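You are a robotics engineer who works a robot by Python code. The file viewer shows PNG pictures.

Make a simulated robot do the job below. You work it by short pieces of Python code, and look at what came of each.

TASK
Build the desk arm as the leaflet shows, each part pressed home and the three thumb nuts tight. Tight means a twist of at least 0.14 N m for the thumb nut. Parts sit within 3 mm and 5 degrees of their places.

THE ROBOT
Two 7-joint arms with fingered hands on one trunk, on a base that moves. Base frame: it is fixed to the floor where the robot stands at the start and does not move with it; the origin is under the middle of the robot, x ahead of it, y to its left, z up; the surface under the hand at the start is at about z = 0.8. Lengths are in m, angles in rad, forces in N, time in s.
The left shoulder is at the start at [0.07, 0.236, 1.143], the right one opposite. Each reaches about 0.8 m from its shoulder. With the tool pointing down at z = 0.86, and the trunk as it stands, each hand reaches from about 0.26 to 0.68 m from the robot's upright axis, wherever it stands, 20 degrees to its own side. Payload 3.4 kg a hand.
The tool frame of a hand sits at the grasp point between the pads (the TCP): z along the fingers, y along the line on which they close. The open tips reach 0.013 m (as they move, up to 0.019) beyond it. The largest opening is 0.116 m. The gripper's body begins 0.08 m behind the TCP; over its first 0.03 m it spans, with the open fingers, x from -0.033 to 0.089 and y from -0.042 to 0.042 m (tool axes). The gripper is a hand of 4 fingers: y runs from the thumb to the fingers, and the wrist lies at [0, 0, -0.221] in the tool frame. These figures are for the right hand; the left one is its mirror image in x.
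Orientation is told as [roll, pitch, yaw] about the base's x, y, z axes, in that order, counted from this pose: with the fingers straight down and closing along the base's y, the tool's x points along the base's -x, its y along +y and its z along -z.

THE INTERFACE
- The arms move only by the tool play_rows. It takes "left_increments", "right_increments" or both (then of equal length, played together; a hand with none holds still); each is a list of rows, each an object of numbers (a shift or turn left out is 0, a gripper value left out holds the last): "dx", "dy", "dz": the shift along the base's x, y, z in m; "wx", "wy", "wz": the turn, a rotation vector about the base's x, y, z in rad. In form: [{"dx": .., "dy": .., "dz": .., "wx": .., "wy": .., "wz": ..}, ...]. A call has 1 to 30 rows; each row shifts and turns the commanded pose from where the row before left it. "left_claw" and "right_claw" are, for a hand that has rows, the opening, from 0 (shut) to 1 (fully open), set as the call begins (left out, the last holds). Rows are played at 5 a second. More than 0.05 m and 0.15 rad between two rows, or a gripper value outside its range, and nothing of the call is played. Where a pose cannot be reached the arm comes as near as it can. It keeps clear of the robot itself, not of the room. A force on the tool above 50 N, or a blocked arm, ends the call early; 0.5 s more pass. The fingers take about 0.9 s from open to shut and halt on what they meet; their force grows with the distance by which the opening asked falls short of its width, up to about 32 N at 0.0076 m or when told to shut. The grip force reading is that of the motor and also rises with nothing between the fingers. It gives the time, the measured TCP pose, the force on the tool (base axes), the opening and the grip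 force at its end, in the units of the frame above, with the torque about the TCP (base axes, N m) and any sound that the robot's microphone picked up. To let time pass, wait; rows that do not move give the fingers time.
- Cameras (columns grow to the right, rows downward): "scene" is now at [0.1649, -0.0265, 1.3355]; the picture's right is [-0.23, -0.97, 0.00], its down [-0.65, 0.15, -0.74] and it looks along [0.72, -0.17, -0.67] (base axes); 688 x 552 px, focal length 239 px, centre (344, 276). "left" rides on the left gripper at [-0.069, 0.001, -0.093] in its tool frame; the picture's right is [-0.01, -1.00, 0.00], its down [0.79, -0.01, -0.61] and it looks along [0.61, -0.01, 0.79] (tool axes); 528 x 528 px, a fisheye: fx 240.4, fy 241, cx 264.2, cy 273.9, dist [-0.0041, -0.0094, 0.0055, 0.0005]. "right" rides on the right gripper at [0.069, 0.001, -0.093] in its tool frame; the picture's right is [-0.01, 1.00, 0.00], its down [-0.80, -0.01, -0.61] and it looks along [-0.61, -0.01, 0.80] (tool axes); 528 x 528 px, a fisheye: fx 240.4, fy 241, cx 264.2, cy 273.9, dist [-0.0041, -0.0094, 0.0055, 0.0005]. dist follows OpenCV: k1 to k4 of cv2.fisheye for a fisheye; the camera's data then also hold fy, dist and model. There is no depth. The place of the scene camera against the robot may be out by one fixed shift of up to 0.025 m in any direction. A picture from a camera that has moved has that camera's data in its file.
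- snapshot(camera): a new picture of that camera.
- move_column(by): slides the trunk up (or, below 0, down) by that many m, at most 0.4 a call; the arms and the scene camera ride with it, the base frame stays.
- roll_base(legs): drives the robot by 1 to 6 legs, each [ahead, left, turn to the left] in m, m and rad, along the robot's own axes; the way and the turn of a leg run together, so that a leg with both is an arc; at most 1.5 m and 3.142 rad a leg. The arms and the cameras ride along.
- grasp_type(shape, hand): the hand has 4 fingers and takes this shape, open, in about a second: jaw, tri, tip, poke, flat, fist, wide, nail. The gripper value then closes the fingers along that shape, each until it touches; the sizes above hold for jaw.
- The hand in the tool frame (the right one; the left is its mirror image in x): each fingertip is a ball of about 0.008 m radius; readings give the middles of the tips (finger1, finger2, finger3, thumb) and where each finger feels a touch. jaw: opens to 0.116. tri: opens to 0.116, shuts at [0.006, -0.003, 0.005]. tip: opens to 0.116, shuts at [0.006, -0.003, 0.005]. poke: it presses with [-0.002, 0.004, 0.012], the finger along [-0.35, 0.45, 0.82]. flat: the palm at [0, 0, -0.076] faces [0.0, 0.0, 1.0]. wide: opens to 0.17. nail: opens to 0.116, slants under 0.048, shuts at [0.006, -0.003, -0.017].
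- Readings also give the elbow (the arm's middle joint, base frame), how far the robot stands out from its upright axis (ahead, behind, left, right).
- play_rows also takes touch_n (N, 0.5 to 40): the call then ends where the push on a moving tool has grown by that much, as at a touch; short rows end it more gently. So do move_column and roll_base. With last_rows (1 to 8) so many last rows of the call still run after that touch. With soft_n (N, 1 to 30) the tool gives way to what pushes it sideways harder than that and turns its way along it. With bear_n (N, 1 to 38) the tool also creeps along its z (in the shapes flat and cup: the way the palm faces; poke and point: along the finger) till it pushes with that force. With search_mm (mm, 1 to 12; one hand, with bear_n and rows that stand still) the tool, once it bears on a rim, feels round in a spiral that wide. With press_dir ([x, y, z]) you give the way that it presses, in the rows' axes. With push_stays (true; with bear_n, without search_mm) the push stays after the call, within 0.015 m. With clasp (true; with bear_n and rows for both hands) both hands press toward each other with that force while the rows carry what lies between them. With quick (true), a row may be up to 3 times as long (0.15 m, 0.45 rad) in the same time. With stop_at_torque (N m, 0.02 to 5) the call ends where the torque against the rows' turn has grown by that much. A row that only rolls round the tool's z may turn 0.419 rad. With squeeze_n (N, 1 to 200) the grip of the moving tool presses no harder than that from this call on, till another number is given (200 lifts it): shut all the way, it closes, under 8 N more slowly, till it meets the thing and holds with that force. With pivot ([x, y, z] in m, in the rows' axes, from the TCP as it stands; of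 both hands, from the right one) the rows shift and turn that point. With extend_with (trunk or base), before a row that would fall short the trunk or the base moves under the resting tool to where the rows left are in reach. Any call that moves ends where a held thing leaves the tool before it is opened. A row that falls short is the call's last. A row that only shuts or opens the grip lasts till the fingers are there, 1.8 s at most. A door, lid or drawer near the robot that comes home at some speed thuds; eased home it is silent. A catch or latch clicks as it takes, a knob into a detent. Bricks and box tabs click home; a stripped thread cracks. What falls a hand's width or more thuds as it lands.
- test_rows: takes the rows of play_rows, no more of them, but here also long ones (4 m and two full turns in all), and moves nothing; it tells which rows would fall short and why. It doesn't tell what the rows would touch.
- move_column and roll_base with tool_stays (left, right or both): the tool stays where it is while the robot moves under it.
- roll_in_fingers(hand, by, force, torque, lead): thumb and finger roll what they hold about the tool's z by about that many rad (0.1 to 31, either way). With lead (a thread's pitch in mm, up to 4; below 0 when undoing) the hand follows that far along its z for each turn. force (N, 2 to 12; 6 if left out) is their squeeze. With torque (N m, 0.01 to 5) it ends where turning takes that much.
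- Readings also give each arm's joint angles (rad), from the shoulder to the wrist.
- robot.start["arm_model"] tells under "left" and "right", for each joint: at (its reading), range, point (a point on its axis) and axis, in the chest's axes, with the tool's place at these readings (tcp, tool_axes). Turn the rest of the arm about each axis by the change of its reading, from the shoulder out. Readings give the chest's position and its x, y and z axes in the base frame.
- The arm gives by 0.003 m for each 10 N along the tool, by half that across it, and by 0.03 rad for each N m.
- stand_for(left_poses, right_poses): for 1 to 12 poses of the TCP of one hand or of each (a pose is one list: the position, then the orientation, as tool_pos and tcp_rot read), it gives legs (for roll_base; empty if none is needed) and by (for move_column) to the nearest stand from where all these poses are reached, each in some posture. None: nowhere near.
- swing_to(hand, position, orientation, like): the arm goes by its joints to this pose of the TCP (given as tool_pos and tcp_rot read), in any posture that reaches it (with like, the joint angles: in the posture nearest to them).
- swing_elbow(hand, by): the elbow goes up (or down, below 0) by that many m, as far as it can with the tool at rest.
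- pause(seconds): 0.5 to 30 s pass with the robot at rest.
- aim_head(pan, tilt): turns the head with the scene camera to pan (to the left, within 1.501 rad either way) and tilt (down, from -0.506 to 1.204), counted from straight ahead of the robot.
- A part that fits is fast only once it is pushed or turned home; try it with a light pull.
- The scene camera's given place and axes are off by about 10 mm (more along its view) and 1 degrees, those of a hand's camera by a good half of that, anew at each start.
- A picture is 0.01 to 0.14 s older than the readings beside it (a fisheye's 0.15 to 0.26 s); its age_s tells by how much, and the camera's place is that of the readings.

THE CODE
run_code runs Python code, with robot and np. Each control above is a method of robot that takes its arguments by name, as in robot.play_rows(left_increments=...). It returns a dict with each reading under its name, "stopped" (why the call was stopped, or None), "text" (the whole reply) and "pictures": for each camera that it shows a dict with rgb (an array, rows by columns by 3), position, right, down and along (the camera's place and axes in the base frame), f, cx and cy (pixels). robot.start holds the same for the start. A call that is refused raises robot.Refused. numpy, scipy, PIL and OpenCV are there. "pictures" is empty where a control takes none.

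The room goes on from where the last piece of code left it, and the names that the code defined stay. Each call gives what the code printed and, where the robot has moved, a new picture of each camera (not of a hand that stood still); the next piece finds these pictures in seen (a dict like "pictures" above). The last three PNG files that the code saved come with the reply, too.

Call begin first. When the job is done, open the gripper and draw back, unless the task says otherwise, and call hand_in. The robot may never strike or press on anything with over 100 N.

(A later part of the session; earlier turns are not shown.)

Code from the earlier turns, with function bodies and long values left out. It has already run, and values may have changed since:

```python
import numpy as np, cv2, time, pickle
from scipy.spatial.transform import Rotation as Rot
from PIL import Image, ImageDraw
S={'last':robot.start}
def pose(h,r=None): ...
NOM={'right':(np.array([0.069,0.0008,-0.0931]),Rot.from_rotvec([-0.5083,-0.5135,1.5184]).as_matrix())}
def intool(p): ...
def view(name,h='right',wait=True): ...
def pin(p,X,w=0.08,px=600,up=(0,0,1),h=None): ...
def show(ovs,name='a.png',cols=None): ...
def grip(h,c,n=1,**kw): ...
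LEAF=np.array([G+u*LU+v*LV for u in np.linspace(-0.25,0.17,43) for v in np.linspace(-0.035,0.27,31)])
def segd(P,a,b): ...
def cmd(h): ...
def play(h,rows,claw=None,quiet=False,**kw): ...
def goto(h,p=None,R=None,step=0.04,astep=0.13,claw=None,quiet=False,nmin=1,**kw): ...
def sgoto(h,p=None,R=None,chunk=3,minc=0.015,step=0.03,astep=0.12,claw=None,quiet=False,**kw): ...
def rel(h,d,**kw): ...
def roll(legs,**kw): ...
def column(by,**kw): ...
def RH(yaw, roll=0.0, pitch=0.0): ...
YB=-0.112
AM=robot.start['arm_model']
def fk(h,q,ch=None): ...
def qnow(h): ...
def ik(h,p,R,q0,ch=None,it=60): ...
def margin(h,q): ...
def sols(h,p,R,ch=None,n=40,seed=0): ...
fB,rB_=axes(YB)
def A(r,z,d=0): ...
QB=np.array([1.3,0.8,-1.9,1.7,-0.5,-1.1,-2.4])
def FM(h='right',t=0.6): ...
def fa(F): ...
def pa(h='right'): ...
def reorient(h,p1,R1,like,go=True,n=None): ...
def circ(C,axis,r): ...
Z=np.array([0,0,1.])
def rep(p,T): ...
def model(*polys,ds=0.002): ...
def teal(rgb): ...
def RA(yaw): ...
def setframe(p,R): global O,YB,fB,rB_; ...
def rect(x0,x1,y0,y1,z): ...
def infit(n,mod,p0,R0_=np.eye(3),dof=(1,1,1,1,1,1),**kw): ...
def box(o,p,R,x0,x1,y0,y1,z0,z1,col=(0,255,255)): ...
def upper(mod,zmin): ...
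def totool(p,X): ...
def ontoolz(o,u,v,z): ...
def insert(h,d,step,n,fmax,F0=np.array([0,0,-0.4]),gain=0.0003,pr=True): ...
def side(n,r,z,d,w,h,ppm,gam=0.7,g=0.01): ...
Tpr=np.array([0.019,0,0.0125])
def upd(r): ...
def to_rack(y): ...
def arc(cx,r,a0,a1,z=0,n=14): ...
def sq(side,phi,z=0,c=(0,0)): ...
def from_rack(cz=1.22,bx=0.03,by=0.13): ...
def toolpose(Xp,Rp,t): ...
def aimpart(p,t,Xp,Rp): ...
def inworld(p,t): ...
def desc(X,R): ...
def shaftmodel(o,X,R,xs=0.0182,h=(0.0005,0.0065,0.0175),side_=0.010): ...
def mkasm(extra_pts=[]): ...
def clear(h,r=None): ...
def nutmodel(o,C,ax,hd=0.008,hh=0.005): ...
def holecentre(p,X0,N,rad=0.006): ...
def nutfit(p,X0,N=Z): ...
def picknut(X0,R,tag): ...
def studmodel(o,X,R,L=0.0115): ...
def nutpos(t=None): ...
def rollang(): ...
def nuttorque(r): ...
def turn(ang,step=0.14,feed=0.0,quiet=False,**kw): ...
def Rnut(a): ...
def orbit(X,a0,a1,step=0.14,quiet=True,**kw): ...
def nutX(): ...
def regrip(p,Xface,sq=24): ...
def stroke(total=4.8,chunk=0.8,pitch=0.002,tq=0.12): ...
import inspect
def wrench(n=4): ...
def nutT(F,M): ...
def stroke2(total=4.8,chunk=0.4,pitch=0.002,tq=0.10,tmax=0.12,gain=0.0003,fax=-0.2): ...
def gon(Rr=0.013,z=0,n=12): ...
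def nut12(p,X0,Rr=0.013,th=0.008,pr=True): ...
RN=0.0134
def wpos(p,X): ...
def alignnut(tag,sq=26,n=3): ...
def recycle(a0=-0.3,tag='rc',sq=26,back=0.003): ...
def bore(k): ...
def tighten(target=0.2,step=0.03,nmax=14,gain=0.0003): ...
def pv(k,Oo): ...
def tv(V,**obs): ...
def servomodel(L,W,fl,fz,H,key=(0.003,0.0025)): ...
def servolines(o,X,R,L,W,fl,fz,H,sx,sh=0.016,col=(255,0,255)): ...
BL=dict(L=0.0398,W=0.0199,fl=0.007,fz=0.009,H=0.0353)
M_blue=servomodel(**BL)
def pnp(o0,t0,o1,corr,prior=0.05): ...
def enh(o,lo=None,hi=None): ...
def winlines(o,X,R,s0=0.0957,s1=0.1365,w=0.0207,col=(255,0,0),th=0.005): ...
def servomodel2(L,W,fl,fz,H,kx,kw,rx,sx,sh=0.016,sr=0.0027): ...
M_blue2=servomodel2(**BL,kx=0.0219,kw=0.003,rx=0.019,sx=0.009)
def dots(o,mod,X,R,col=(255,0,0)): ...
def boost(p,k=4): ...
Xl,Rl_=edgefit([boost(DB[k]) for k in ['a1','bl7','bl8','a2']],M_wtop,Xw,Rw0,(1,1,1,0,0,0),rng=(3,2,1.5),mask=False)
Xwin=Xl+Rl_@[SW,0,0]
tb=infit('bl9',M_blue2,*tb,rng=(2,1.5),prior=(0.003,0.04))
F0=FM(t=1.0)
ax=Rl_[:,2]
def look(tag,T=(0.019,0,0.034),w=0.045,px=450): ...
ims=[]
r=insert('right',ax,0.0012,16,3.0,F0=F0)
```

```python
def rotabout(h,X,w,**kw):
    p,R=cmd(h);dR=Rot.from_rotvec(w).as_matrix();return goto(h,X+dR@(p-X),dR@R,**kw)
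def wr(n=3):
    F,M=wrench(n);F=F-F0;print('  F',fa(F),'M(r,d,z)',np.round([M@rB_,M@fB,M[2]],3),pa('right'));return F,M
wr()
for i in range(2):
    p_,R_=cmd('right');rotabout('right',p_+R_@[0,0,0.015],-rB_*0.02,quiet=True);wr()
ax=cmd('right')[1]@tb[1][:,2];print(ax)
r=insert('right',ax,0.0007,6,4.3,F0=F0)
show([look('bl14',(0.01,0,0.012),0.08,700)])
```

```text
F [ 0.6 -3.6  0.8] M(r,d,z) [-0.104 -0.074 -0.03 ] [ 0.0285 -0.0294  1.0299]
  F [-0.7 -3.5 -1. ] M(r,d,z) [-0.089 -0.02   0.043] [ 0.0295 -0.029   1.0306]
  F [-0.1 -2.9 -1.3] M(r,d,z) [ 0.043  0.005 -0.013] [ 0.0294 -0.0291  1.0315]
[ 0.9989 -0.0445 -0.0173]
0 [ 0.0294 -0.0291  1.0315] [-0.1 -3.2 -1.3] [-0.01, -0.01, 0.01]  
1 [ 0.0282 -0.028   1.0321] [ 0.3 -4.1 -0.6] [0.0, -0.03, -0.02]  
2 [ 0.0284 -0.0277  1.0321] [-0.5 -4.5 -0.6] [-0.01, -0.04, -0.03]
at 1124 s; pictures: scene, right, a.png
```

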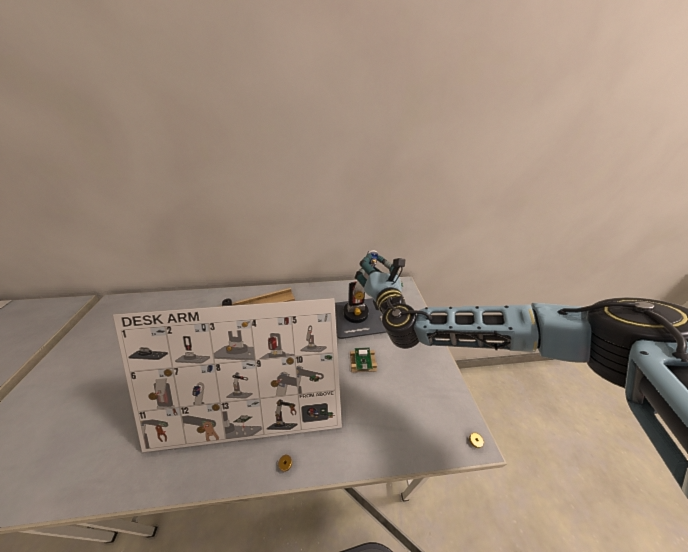

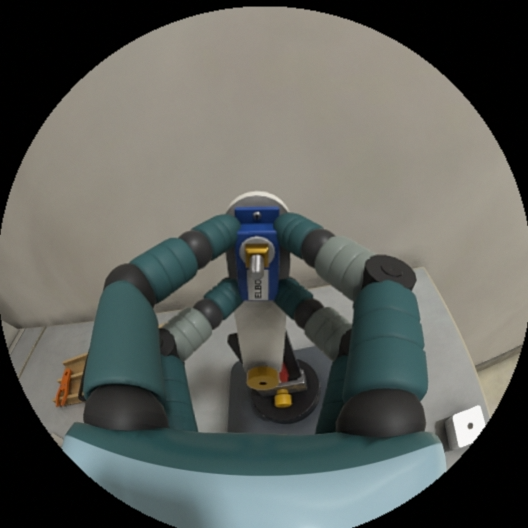

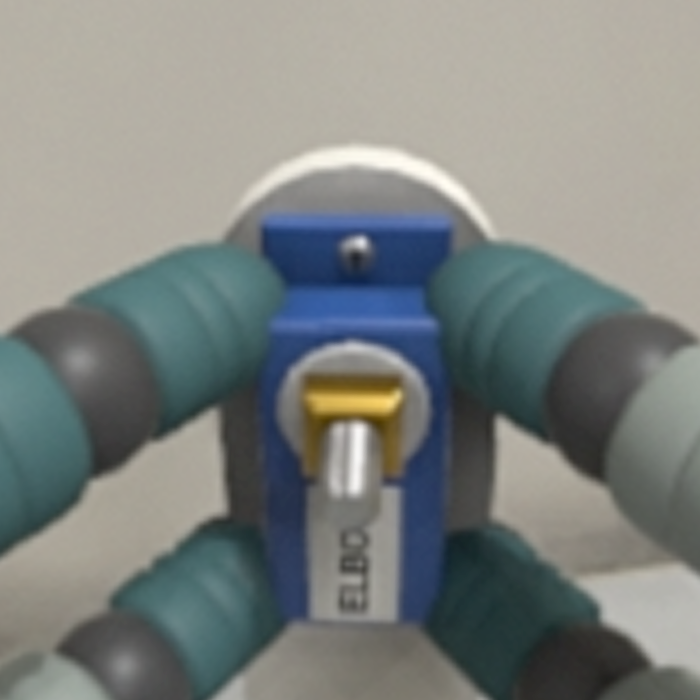

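```python
r=insert('right',ax,0.0006,5,7.0,F0=F0+[0,0,-0.6])
print(r['right_touch'],r['right_fingertips'])
show([look('bl15',(0.01,0,0.012),0.08,700)])
```

```text
0 [ 0.0293 -0.0268  1.0296] [ 0.4 -5.1  0.4] [-0.04, 0.02, -0.04]  
1 [ 0.0291 -0.0263  1.0296] [ 0.4 -6.2  1.7] [-0.05, 0.06, 0.02]  
2 [ 0.0285 -0.0257  1.0318] [-0.3 -6.5  1.2] [0.02, 0.08, 0.04]  
3 [ 0.0287 -0.0256  1.0318] [-0.4 -6.5  0.4] [-0.04, 0.09, 0.03]  
4 [ 0.0285 -0.0252  1.032 ] [ 0.7 -6.1  1.2] [-0.04, 0.17, 0.02]  
[[0.0176, 0.0111, 0.004], [-0.0188, 0.0115, 0.0053], [-0.0188, -0.0091, 0.0048], [0.0186, -0.0101, 0.0039]] [[0.0191, 0.0153, 0.0038], [-0.019, 0.0145, 0.0043], [-0.0188, -0.014, 0.0045], [0.0181, -0.0144, 0.0038]]
at 1129 s; pictures: scene, a.png
```

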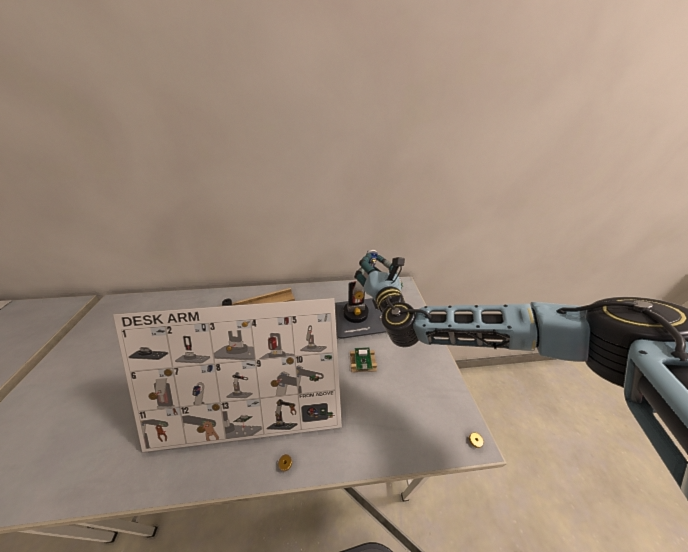

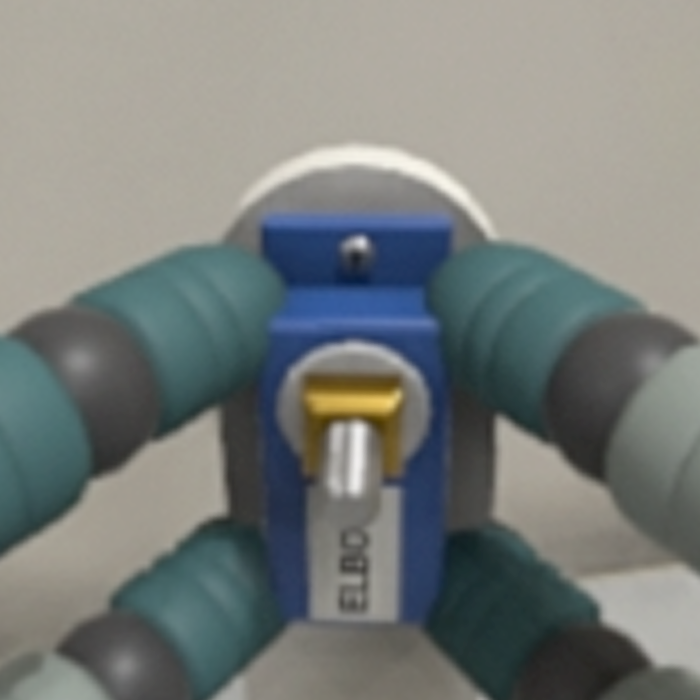

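```python
for i in range(5):
    r=play('right',[dict(zip(['dx','dy','dz'],map(float,-ax*0.0012)))]+[{}]*3,quiet=True);F=np.array(r['right_mean force'])-F0;print(pa('right'),fa(F))
    if F@ax>-1.0: break
r=grip('right',0.36,n=4)
rel('right',-0.004*ax,step=0.001,quiet=True);rel('right',-0.045*ax,step=0.005,quiet=True)
view('bl16')
ASM=mkasm([Xwin+Rl_@[s,0,z] for s in (-0.02,0,0.02) for z in (-0.025,0,0.024)])
```

```text
[ 0.0285 -0.0257  1.0319] [ 0.  -6.4 -0.4]
[ 0.0305 -0.0276  1.0314] [-0.7 -5.4 -1.3]
[ 0.0303 -0.029   1.0303] [-0.4 -4.5 -0.9]
[ 0.0279 -0.0291  1.0311] [ 0.5 -3.4 -0.7]
[ 0.0282 -0.0309  1.0298] [-0.5 -2.  -0. ]
t=1135.6 right p=[0.6494, -0.0659, 1.0292] rpy=[-1.413, 1.283, 1.684] F=[-0.3, -0.5, -0.2] M=[0.0, 0.01, 0.0] w=0.0431 g=0.0 stop=None left_mean force: [0.01, 0.01, 0.36] | right_mean force: [-0.43, 0.04, -0.21] | right zturn: [6.283, -1.047]
at 1139 s; pictures: scene, right
```

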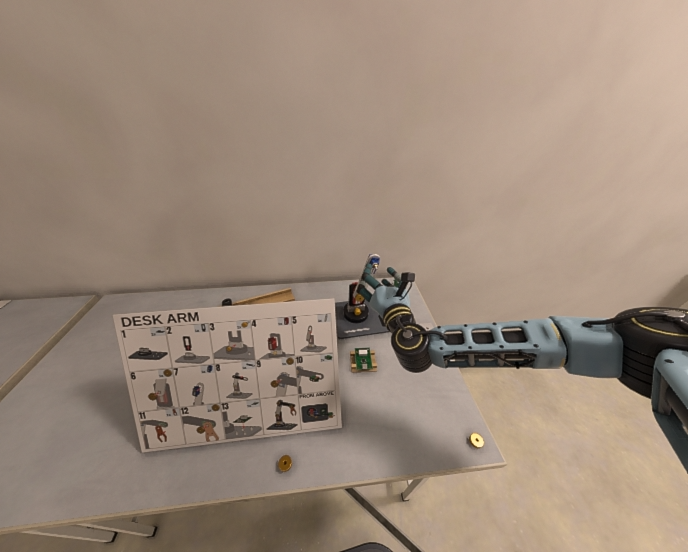

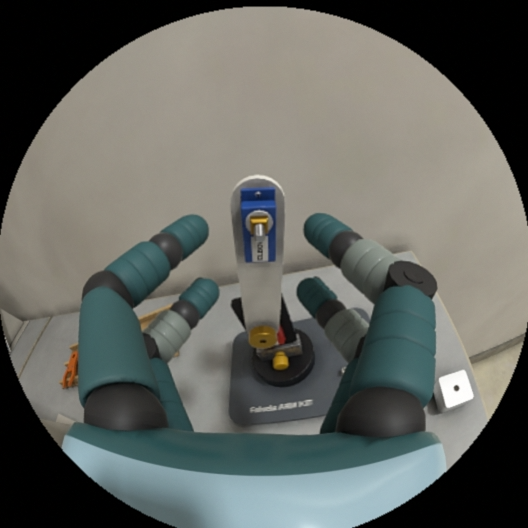

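```python
sgoto('right',A(0.09,1.02,-0.09),RH(YB,0.9),quiet=True)
sgoto('right',A(0.125,1.01,-0.06),RH(YB,np.radians(105)),quiet=True,claw=0.1)
sgoto('right',A(0.125,1.01,0.035),RH(YB,np.radians(105)),minc=0.0)
p=view('bl17')
show([pin(p,Xwin,0.09,800,up=Rl_[:,0])])
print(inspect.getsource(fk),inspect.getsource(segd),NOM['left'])
print(LEAF.min(0),LEAF.max(0),AM['left']['range'])
```

```text
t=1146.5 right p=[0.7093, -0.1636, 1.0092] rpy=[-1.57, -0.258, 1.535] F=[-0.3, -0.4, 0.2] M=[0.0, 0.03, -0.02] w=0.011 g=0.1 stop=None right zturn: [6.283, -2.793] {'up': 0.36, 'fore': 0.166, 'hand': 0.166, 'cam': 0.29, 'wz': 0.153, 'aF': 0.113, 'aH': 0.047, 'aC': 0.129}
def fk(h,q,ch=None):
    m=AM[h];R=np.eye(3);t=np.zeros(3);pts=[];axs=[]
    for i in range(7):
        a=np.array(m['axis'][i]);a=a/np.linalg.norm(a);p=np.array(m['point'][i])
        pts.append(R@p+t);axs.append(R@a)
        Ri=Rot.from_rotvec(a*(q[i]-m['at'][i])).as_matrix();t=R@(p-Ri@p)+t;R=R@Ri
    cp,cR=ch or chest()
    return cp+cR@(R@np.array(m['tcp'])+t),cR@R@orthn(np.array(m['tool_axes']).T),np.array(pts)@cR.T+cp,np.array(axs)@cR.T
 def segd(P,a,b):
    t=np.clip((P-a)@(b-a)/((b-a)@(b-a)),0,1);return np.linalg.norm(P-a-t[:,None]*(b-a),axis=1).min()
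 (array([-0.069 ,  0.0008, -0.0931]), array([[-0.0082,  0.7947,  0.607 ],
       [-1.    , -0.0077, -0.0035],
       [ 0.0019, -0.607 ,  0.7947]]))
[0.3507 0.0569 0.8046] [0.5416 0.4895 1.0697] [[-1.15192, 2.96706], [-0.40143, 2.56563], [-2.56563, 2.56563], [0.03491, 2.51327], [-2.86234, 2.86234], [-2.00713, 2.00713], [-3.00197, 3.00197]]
at 1147 s; pictures: scene, right, a.png
```

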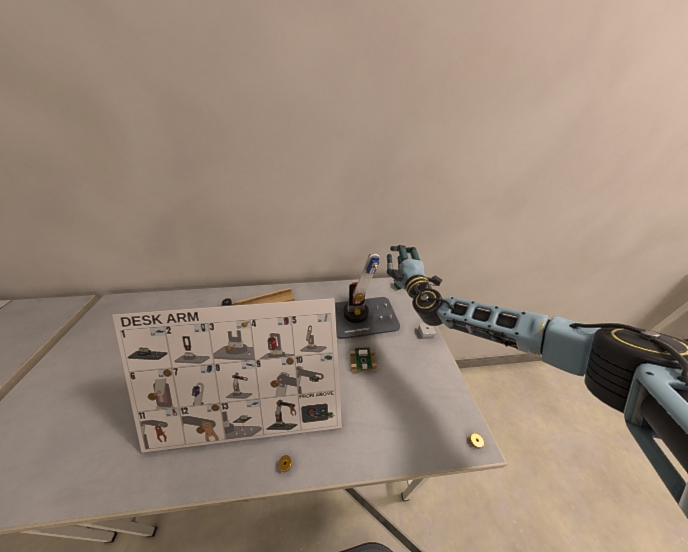

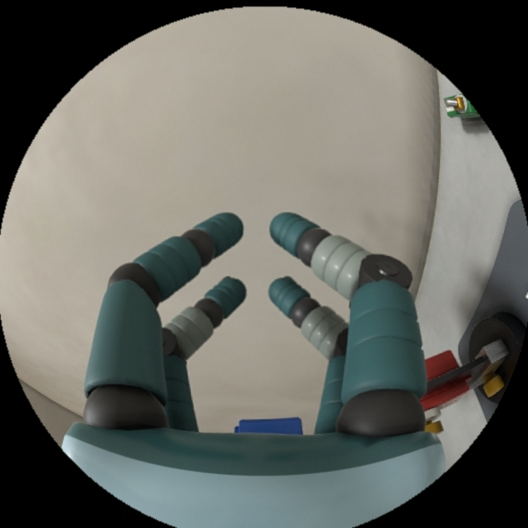

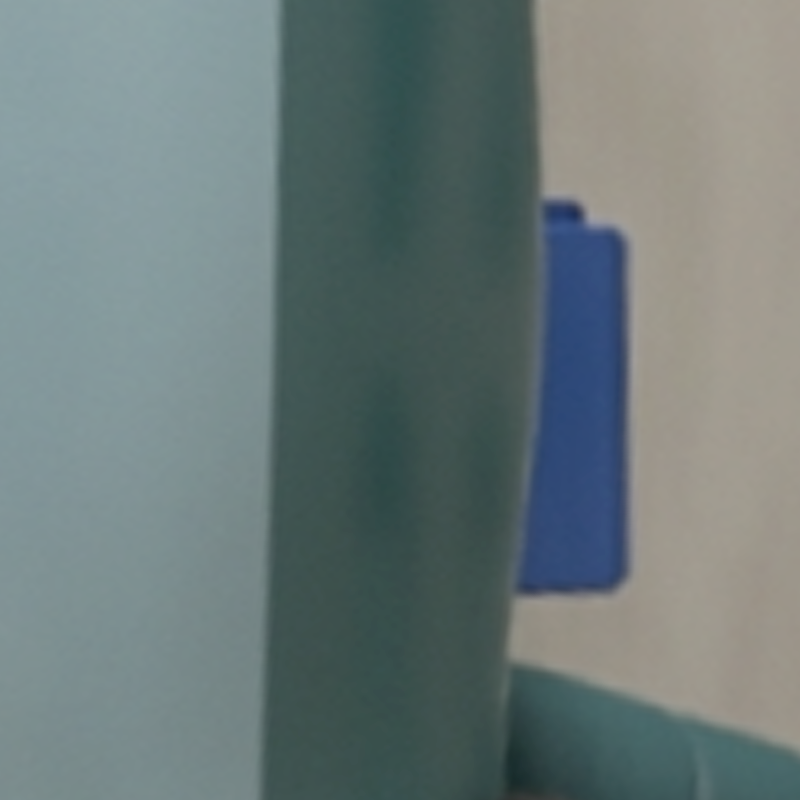

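```python
sgoto('right',A(0.125,1.01,0.0),RH(YB,np.radians(105)),minc=0.0,quiet=True,claw=0.3)
p=view('bl18')
show([pin(p,Xwin,0.09,800,up=Rl_[:,0])])
def Rbrace(pitch,yaw=0.0,camback=True):
    z=np.cos(pitch)*(np.cos(yaw)*rB_+np.sin(yaw)*fB)-np.sin(pitch)*Z
    x=fB-(fB@z)*z;x/=np.linalg.norm(x)
    if camback: x=-x
    return np.column_stack([x,np.cross(z,x),z])
def armclear(h,q,ch):
    P,R,pts,axs=fk(h,q,ch);sh,e,w=pts[1],pts[3],P-0.221*R[:,2]
    return round(segd(LEAF,sh,e)-0.07,3),round(segd(LEAF,e,w)-0.05,3),round(segd(LEAF,w,P-0.04*R[:,2])-0.05,3),np.round(e,2)
Pb=Xl+Rl_@[0.062,-0.005,0.005+0.008+0.019]
print(Pb,qnow('left'))
for bx,by,cz in [(-0.02,0.134,1.3),(0.08,0.134,1.3),(0.08,0.05,1.3),(0.12,0.0,1.3),(0.16,0.134,1.3)]:
    ch=(np.array([bx,by,cz]),np.eye(3))
    for pit in [0.55,0.75]:
      for cb in [True,False]:
        s=sols('left',Pb,Rbrace(pit,0.1,cb),ch,n=14)
        s=sorted(s,key=lambda q:np.abs(q-qnow('left')).sum())
        print((bx,by,cz),pit,cb,len(s),*( [np.round(s[0],2),round(margin('left',s[0]).min(),2),armclear('left',s[0],ch)] if s else []))
```

```text
[ 0.6821 -0.0483  0.9783] [ 2.955  0.949 -2.546  1.428 -0.897  2.016 -0.716]
(-0.02, 0.134, 1.3) 0.55 True 0
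(-0.02, 0.134, 1.3) 0.55 False 0
(-0.02, 0.134, 1.3) 0.75 True 0
(-0.02, 0.134, 1.3) 0.75 False 0
(0.08, 0.134, 1.3) 0.55 True 0
(0.08, 0.134, 1.3) 0.55 False 0
(0.08, 0.134, 1.3) 0.75 True 0
(0.08, 0.134, 1.3) 0.75 False 0
(0.08, 0.05, 1.3) 0.55 True 0
(0.08, 0.05, 1.3) 0.55 False 0
(0.08, 0.05, 1.3) 0.75 True 4 [ 1.28 -0.13 -1.71  0.33 -0.71  0.97 -1.49] 0.27 (np.float64(0.119), np.float64(0.057), np.float64(0.122), array([0.4 , 0.22, 1.22]))
(0.08, 0.05, 1.3) 0.75 False 5 [ 1.29 -0.28 -2.57  0.08  0.21  1.05  1.52] 0.0 (np.float64(0.116), np.float64(0.05), np.float64(0.122), array([0.39, 0.2 , 1.21]))
(0.12, 0.0, 1.3) 0.55 True 4 [ 1.14  0.34 -1.52  1.   -0.78  0.78 -1.49] 0.75 (np.float64(0.083), np.float64(0.03), np.float64(0.112), array([0.43, 0.3 , 1.19]))
(0.12, 0.0, 1.3) 0.55 False 6 [ 1.37  0.3  -1.98  1.   -0.19  0.69  1.39] 0.59 (np.float64(0.113), np.float64(0.053), np.float64(0.112), array([0.45, 0.29, 1.24]))
(0.12, 0.0, 1.3) 0.75 True 5 [ 1.35  0.3  -1.8   1.04 -0.78  0.73 -1.3 ] 0.7 (np.float64(0.113), np.float64(0.071), np.float64(0.122), array([0.45, 0.29, 1.24]))
(0.12, 0.0, 1.3) 0.75 False 5 [ 1.68  0.08 -2.53  1.04 -2.81 -0.65 -1.85] 0.04 (np.float64(0.176), np.float64(0.1), np.float64(0.122), array([0.46, 0.24, 1.31]))
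(0.16, 0.134, 1.3) 0.55 True 4 [ 0.72 -0.14 -0.69  0.94 -1.91  1.   -1.18] 0.26 (np.float64(0.043), np.float64(-0.014), np.float64(0.112), array([0.42, 0.31, 1.11]))
(0.16, 0.134, 1.3) 0.55 False 4 [ 1.49 -0.09 -2.31  0.94  0.39  0.49  1.22] 0.26 (np.float64(0.124), np.float64(0.073), np.float64(0.112), array([0.49, 0.33, 1.26]))
(0.16, 0.134, 1.3) 0.75 True 3 [ 0.76 -0.22 -0.66  0.93 -2.19  1.14 -1.03] 0.18 (np.float64(0.044), np.float64(0.008), np.float64(0.122), array([0.43, 0.29, 1.13]))
(0.16, 0.134, 1.3) 0.75 False 4 [ 1.66 -0.26 -2.57  0.93 -2.67 -0.52 -1.72] 0.0 (np.float64(0.165), np.float64(0.103), np.float64(0.122), array([0.49, 0.28, 1.3 ]))
at 1148 s; pictures: scene, right, a.png
```

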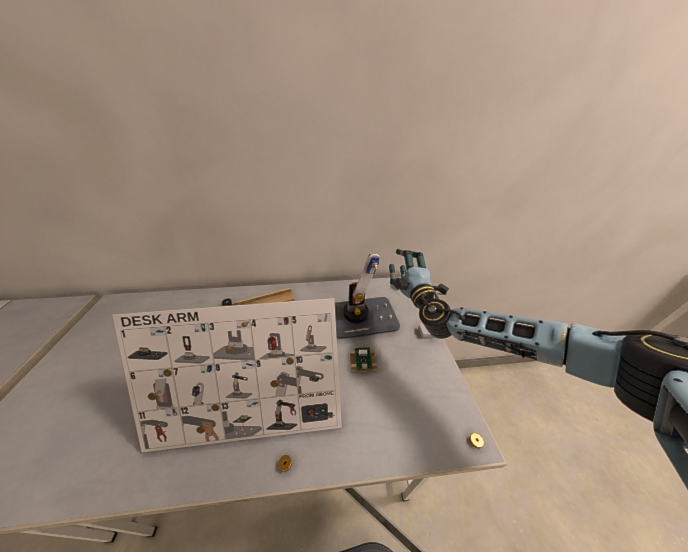

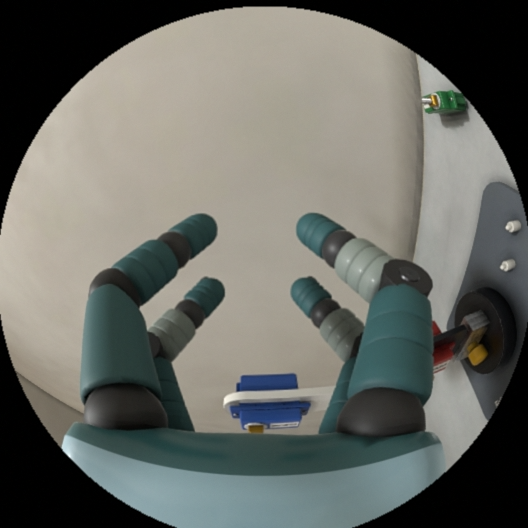

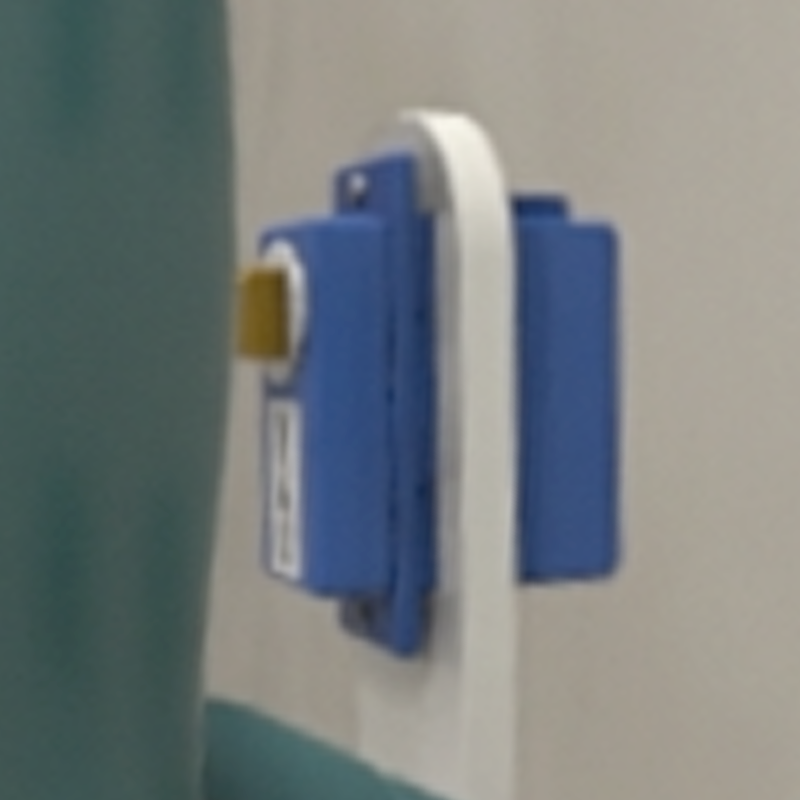

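```python
def chs(bx,by,hd,cz): return (np.array([bx,by,cz]),Rot.from_euler('z',hd).as_matrix())
Rpr=RH(YB,np.radians(105),0.0);Ppr=Xwin+Rl_@[-0.006,0,-0.0135]-Rpr@Tpr
for st in [(0.06,0.134,-0.45,1.3),(0.10,0.134,-0.45,1.3),(0.10,0.134,-0.3,1.3),(0.10,0.134,-0.45,1.35)]:
    ch=chs(*st);print(st)
    for pit in [0.55,0.7]:
        s=sols('left',Pb,Rbrace(pit,0.1,True),ch,n=24)
        s=sorted(s,key=lambda q:np.abs(q-qnow('left')).sum())
        for q in s[:3]: print('  L',pit,np.round(q,2),round(margin('left',q).min(),2),*armclear('left',q,ch))
    q,e=ik('right',Ppr,Rpr,QB+[0,0,0,0,0,0,1.8],ch);print('  R',np.round(q,2),round(e,4),*armclear('right',q,ch))
print(pose('left'))
```

```text
(0.06, 0.134, -0.45, 1.3)
  L 0.55 [ 1.07  0.63 -1.4   1.09 -0.85  0.59 -1.32] 1.03 0.064 0.038 0.112 [0.47 0.35 1.19]
  L 0.55 [ 1.13  0.64 -1.51  1.09 -0.73  0.56 -1.38] 1.04 0.071 0.044 0.112 [0.48 0.35 1.2 ]
  L 0.55 [ 0.98  0.62 -1.24  1.09 -1.02  0.64 -1.26] 1.02 0.054 0.028 0.112 [0.47 0.35 1.18]
  L 0.7 [ 1.3   0.61 -1.72  1.1  -0.82  0.56 -1.17] 0.84 0.097 0.073 0.12 [0.49 0.34 1.23]
  L 0.7 [ 1.42  0.58 -1.94  1.1  -0.53  0.5  -1.31] 0.62 0.117 0.084 0.12 [0.49 0.33 1.25]
  L 0.7 [ 1.7   0.38 -2.57  1.1   0.51  0.5  -1.91] 0.0 0.172 0.101 0.12 [0.5  0.28 1.31]
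  R [ 1.18  0.18 -1.99  1.41 -0.66 -1.08 -0.72] 0.0 0.343 0.068 0.049 [ 0.23 -0.24  1.18]
(0.1, 0.134, -0.45, 1.3)
  L 0.55 [ 0.94  0.71 -1.26  1.33 -1.15  0.53 -1.08] 1.12 0.04 0.034 0.112 [0.5  0.38 1.17]
  L 0.55 [ 0.66  0.58 -0.79  1.33 -1.54  0.76 -1.  ] 0.98 0.013 -0.005 0.112 [0.47 0.37 1.12]
  L 0.55 [ 1.67  0.51 -2.49  1.33  0.85  0.43 -2.37] 0.07 0.164 0.095 0.112 [0.54 0.32 1.3 ]
  L 0.7 [ 1.3   0.7  -1.74  1.34 -1.02  0.46 -0.95] 0.83 0.096 0.084 0.12 [0.53 0.36 1.24]
  L 0.7 [ 0.77  0.59 -0.9   1.34 -1.68  0.84 -0.81] 0.99 0.016 0.017 0.12 [0.48 0.36 1.14]
  L 0.7 [ 1.77  0.44 -2.57  1.34  0.63  0.36 -2.06] 0.0 0.186 0.112 0.12 [0.54 0.3  1.33]
  R [ 1.17  0.27 -2.01  1.59 -0.68 -1.18 -0.77] 0.0 0.342 0.068 0.049 [ 0.26 -0.26  1.18]
(0.1, 0.134, -0.3, 1.3)
  L 0.55 [ 0.96  0.43 -1.21  1.1  -1.21  0.66 -1.15] 0.83 0.04 0.02 0.112 [0.47 0.36 1.16]
  L 0.55 [ 0.81  0.34 -0.89  1.1  -1.51  0.81 -1.11] 0.74 0.03 -0.002 0.112 [0.45 0.35 1.13]
  L 0.55 [ 1.62  0.24 -2.51  1.1   0.8   0.52 -2.21] 0.06 0.152 0.085 0.112 [0.51 0.31 1.29]
  L 0.7 [ 1.7   0.17 -2.57  1.1   0.58  0.47 -1.93] 0.0 0.173 0.103 0.12 [0.5  0.29 1.31]
  L 0.7 [ 0.91  0.34 -1.    1.1  -1.64  0.87 -0.92] 0.74 0.033 0.021 0.12 [0.46 0.34 1.15]
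  L 0.7 [ 0.69  0.11 -0.46  1.1  -2.09  1.14 -1.02] 0.51 0.035 -0.008 0.12 [0.42 0.3  1.11]
  R [ 1.17  0.45 -2.02  1.73 -0.69 -1.29 -0.78] 0.0 0.338 0.068 0.049 [ 0.29 -0.27  1.19]
(0.1, 0.134, -0.45, 1.35)
  L 0.55 [ 0.82  0.61 -1.17  1.17 -1.11  0.56 -1.27] 1.01 0.063 0.043 0.112 [0.49 0.36 1.2 ]
  L 0.55 [ 0.61  0.49 -0.75  1.17 -1.5   0.75 -1.19] 0.89 0.044 0.015 0.112 [0.46 0.35 1.16]
  L 0.55 [ 1.51  0.46 -2.45  1.17  0.87  0.48 -2.43] 0.11 0.174 0.096 0.112 [0.53 0.3  1.31]
  L 0.7 [ 1.6   0.41 -2.51  1.2   0.64  0.37 -2.14] 0.06 0.196 0.113 0.12 [0.54 0.29 1.33]
  L 0.7 [ 0.71  0.51 -0.87  1.2  -1.66  0.79 -0.96] 0.92 0.049 0.038 0.12 [0.47 0.35 1.17]
  L 0.7 [ 1.62  0.38 -2.57  1.2  -2.39 -0.4   0.93] 0.0 0.201 0.114 0.12 [0.54 0.28 1.34]
  R [ 1.07  0.2  -2.05  1.41 -0.78 -1.16 -0.66] 0.0 0.335 0.068 0.049 [ 0.25 -0.23  1.21]
(array([0.362 , 0.5371, 1.2834]), array([[-0.8179, -0.5701, -0.0777],
       [-0.568 ,  0.8216, -0.0491],
       [ 0.0919,  0.004 , -0.9958]]))
at 1148 s; pictures: none, as the robot has not moved
```

```python
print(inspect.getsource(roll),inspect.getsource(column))
sgoto('right',A(0.135,1.03,-0.10),RH(YB,np.radians(105)),minc=0.0,quiet=True)
sgoto('right',A(0.135,1.05,-0.12),RH(YB,np.radians(15),0.1),quiet=True)
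column(1.35-S['last']['chest position'][2])
roll([[0.09,0,0],[0,0,-0.458]])
print(S['last']['robot x, y, heading'],pose('right')[0],pose('left')[0],clear('left'),clear('right'))
upd(robot.aim_head(pan=0.1,tilt=0.7))
```

```text
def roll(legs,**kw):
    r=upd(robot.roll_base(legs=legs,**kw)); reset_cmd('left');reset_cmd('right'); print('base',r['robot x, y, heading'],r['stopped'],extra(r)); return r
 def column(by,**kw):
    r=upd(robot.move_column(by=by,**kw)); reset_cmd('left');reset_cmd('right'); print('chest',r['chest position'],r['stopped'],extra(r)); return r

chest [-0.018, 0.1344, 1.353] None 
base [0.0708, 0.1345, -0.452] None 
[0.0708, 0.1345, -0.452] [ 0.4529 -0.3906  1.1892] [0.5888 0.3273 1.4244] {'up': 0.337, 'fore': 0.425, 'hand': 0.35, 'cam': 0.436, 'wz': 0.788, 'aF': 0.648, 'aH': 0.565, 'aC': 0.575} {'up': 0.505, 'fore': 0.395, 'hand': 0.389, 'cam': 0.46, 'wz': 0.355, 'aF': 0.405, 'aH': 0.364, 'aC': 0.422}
at 1162 s; pictures: scene, right, left
```

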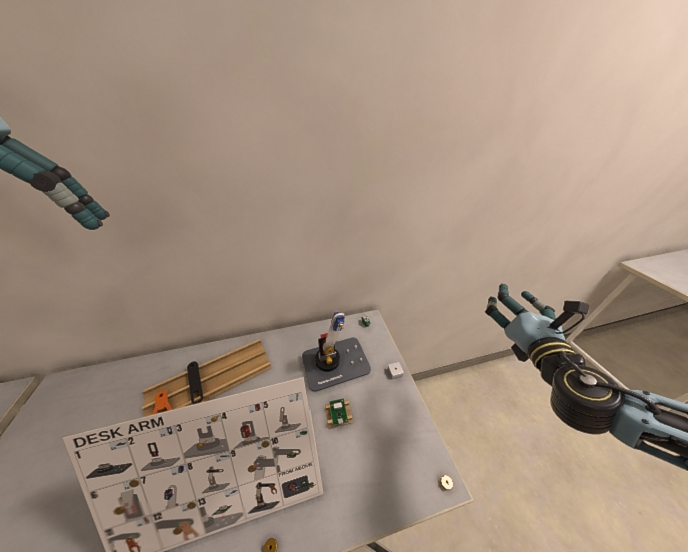

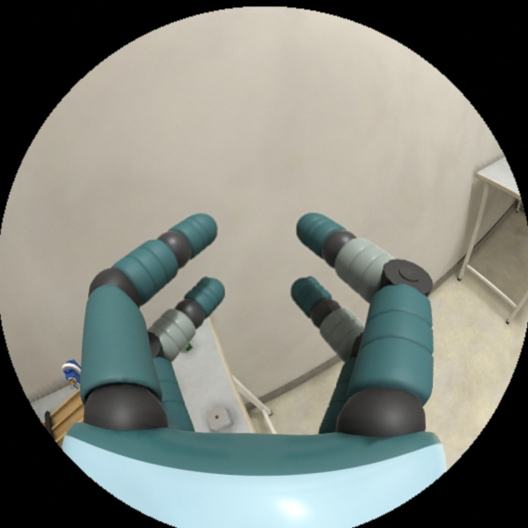

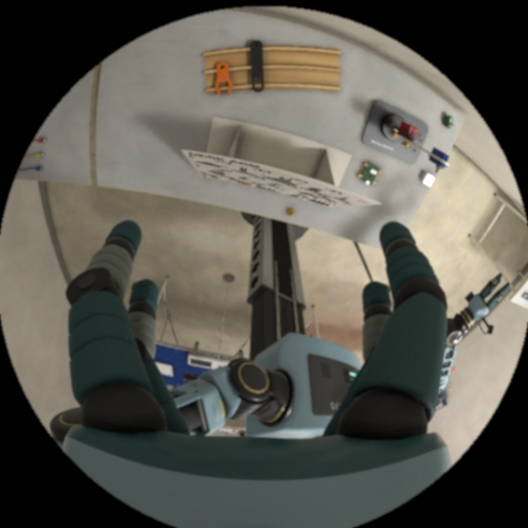

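```python
Rpr=RH(YB,np.radians(15.4),0.0)
sgoto('right',A(0.10,1.08,-0.15),Rpr,quiet=True,claw=0.45)
sgoto('right',A(0.029,1.015,-0.095),Rpr)
p=view('bl19')
M_wlow=model([[0.03,-0.0163,0],[0.09,-0.0168,0]],[[0.03,0.0163,0],[0.09,0.0168,0]],arc(0.131,0.0171,-np.pi/2,np.pi/2),ds=0.0015)
tS=infit('bl19',M_blue,totool(p,Xwin-0.0135*Rl_[:,2]),dof=(1,1,1,0,0,1),rng=(5,3,2,1.5));XS,RS=inworld(p,tS);print(desc(XS,RS))
Xn_,_=nut12(p,totool(p,A(0,0.9172,-0.039)),RN);print(wpos(p,Xn_))
RB=Rbrace(0.62,0.1,True)
QL=np.array([1.3,0.6,-1.75,1.1,-0.75,0.55,-1.3])
Pw=Pb+0.02*fB-0.10*RB[:,2]+[0,0,0.14]
reorient('left',Pw,RB,QL,go=False)
show([servolines(pin(p,XS,0.12,700),XS,RS,**BL,sx=0.009)])
```

```text
t=1168.5 right p=[0.5842, -0.0615, 1.0159] rpy=[-1.568, 1.297, 1.539] F=[0.0, -0.5, 0.3] M=[-0.02, -0.02, -0.02] w=0.0521 g=0.1 stop=None right zturn: [5.411, -1.047] {'up': 0.377, 'fore': 0.099, 'hand': 0.067, 'cam': 0.111, 'wz': 0.16, 'aF': 0.21, 'aH': 0.105, 'aC': 0.115}
fit dx [-0.34 -0.55  6.08] mm rot [ 0.    0.   -0.48] deg n 100 / 103 med px 0.11
  in tool [11.8 -2.5 56.4] [ 0.    0.   -0.48]
r=28.8 d=-37.4 z=1027.9 roll=15.11 pitch_up=-0.06 yaw_left=0.04
nut12 [-100.15   -1.99   55.38] phase 4.2 1] deg n 80 / 80 med px 0.16
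[ -0.8 -38.6 919.9]
q1 [ 1.62  0.98 -1.79  1.47 -0.76  0.69 -1.06] err 0.0001
leaf 0.225 asm 0.151 wrist z 1.322 every row is in reach
at 1169 s; pictures: scene, right, a.png
```

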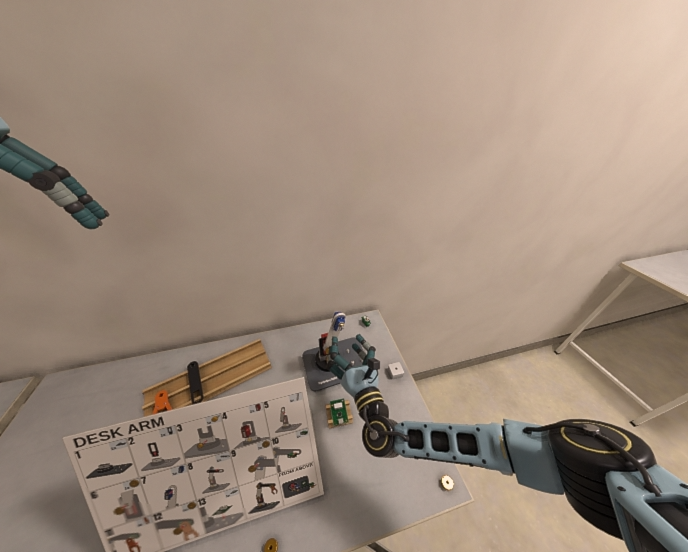

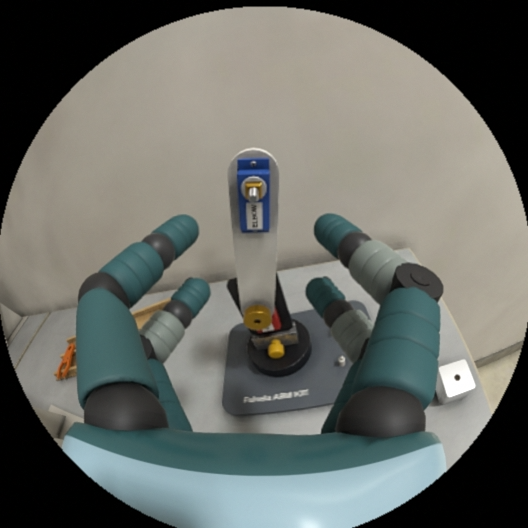

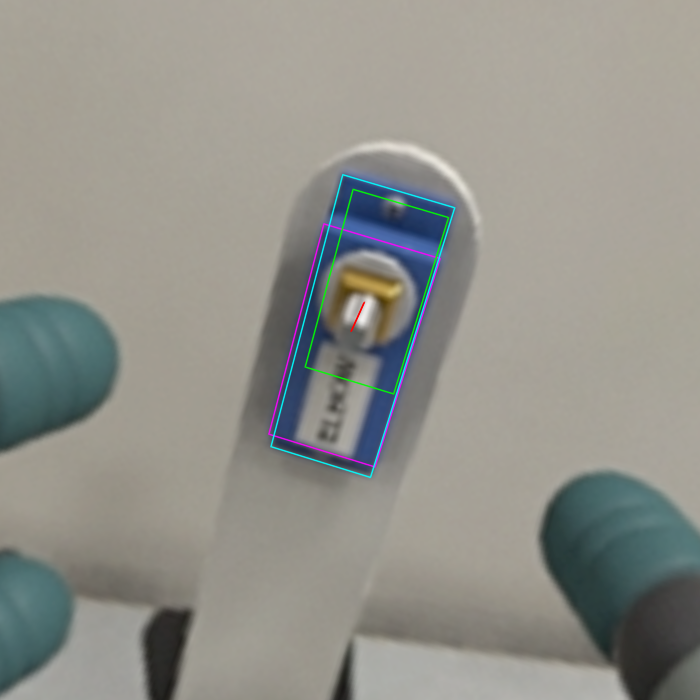

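```python
reorient('left',Pw,RB,QL)
grip('left',0.0,n=5,squeeze_n=20)
print(clear('left'))
sgoto('left',Pb+0.02*fB-0.10*RB[:,2]+[0,0,0.0],RB,minc=0.02)
sgoto('left',Pb+0.02*fB-0.045*RB[:,2],RB,minc=0.005,step=0.012,touch_n=3)
p=view('bl20');pl=view('lf1','left')
print(S['last']['left_fingertips'])
```

```text
q1 [ 1.62  0.98 -1.79  1.47 -0.76  0.69 -1.06] err 0.0001
leaf 0.225 asm 0.151 wrist z 1.322 every row is in reach
t=1178.5 left p=[0.6984, 0.0324, 1.1757] rpy=[-0.949, -0.047, 0.033] F=[-0.6, 0.4, 0.1] M=[0.01, 0.02, 0.0] w=0.116 g=0.0 stop=None left zturn: [2.094, -4.538]
[ 1.785  0.974 -2.005  1.499 -0.595  0.635 -1.145]
t=1183.6 left p=[0.6983, 0.0324, 1.1758] rpy=[-0.949, -0.047, 0.033] F=[-0.1, -0.5, 0.4] M=[0.02, -0.01, -0.01] w=0.0 g=20.2 stop=None left_mean force: [0.07, -0.03, 0.06] | right_mean force: [0.05, 0.14, 0.08] | left zturn: [2.094, -4.538]
{'up': 0.242, 'fore': 0.226, 'hand': 0.183, 'cam': 0.277, 'wz': 0.448, 'aF': 0.313, 'aH': 0.209, 'aC': 0.241}
t=1185.7 left p=[0.6956, 0.0333, 1.0354] rpy=[-0.949, -0.049, 0.033] F=[0.0, -1.2, 1.0] M=[0.01, 0.01, 0.04] w=0.0 g=20.0 stop=None left zturn: [1.745, -5.061] {'up': 0.168, 'fore': 0.12, 'hand': 0.133, 'cam': 0.228, 'wz': 0.308, 'aF': 0.241, 'aH': 0.143, 'aC': 0.181}
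t=1188.8 left p=[0.6983, -0.0124, 1.0034] rpy=[-0.948, -0.045, 0.032] F=[-0.6, 1.2, 0.5] M=[0.02, 0.05, -0.01] w=0.0 g=19.8 stop=None left zturn: [1.745, -5.061] {'up': 0.142, 'fore': 0.101, 'hand': 0.134, 'cam': 0.235, 'wz': 0.276, 'aF': 0.189, 'aH': 0.093, 'aC': 0.14}
[[-0.0185, 0.007, 0.0053], [0.0187, 0.0051, 0.0032], [0.0192, -0.0053, 0.0034], [-0.0188, -0.0025, 0.0027]]
at 1190 s; pictures: scene, left
```

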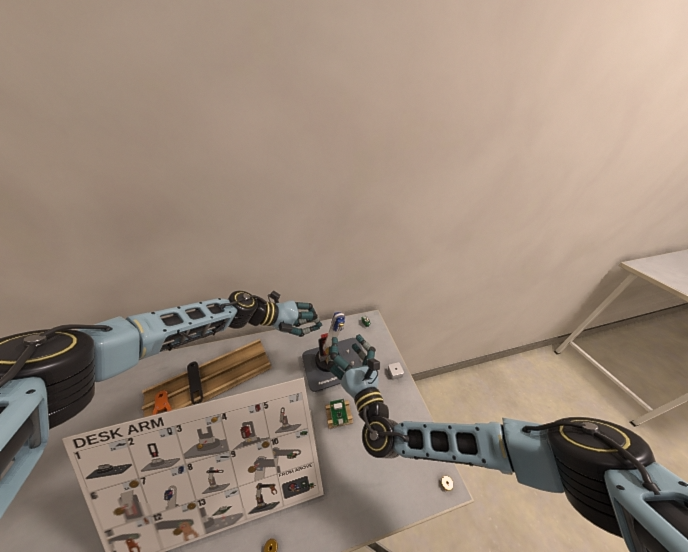

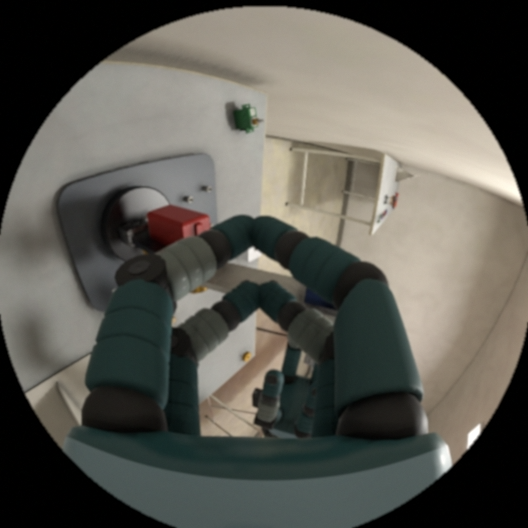

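```python
sgoto('left',Pb+0.02*fB,RB,minc=0.005,step=0.008,touch_n=3)
p=view('bl20');pl=view('lf2','left')
o=pin(p,Pb,0.18,800);PL,RL=pose('left')
for t in S['last']['left_fingertips']: o.line(circ(PL+RL@np.array(t),fB,0.008),(255,255,0))
show([o,np.array(Image.fromarray(pl['rgb'][130:400,130:400]).resize((800,800),Image.BICUBIC))])
```

```text
t=1193.3 left p=[0.7019, -0.0481, 0.9774] rpy=[-0.95, -0.053, 0.03] F=[-0.2, 0.6, -0.8] M=[0.01, -0.02, 0.04] w=0.0 g=19.8 stop=None left zturn: [1.571, -5.061] {'up': 0.116, 'fore': 0.082, 'hand': 0.134, 'cam': 0.243, 'wz': 0.25, 'aF': 0.148, 'aH': 0.056, 'aC': 0.106}
at 1194 s; pictures: scene, left, a.png
```

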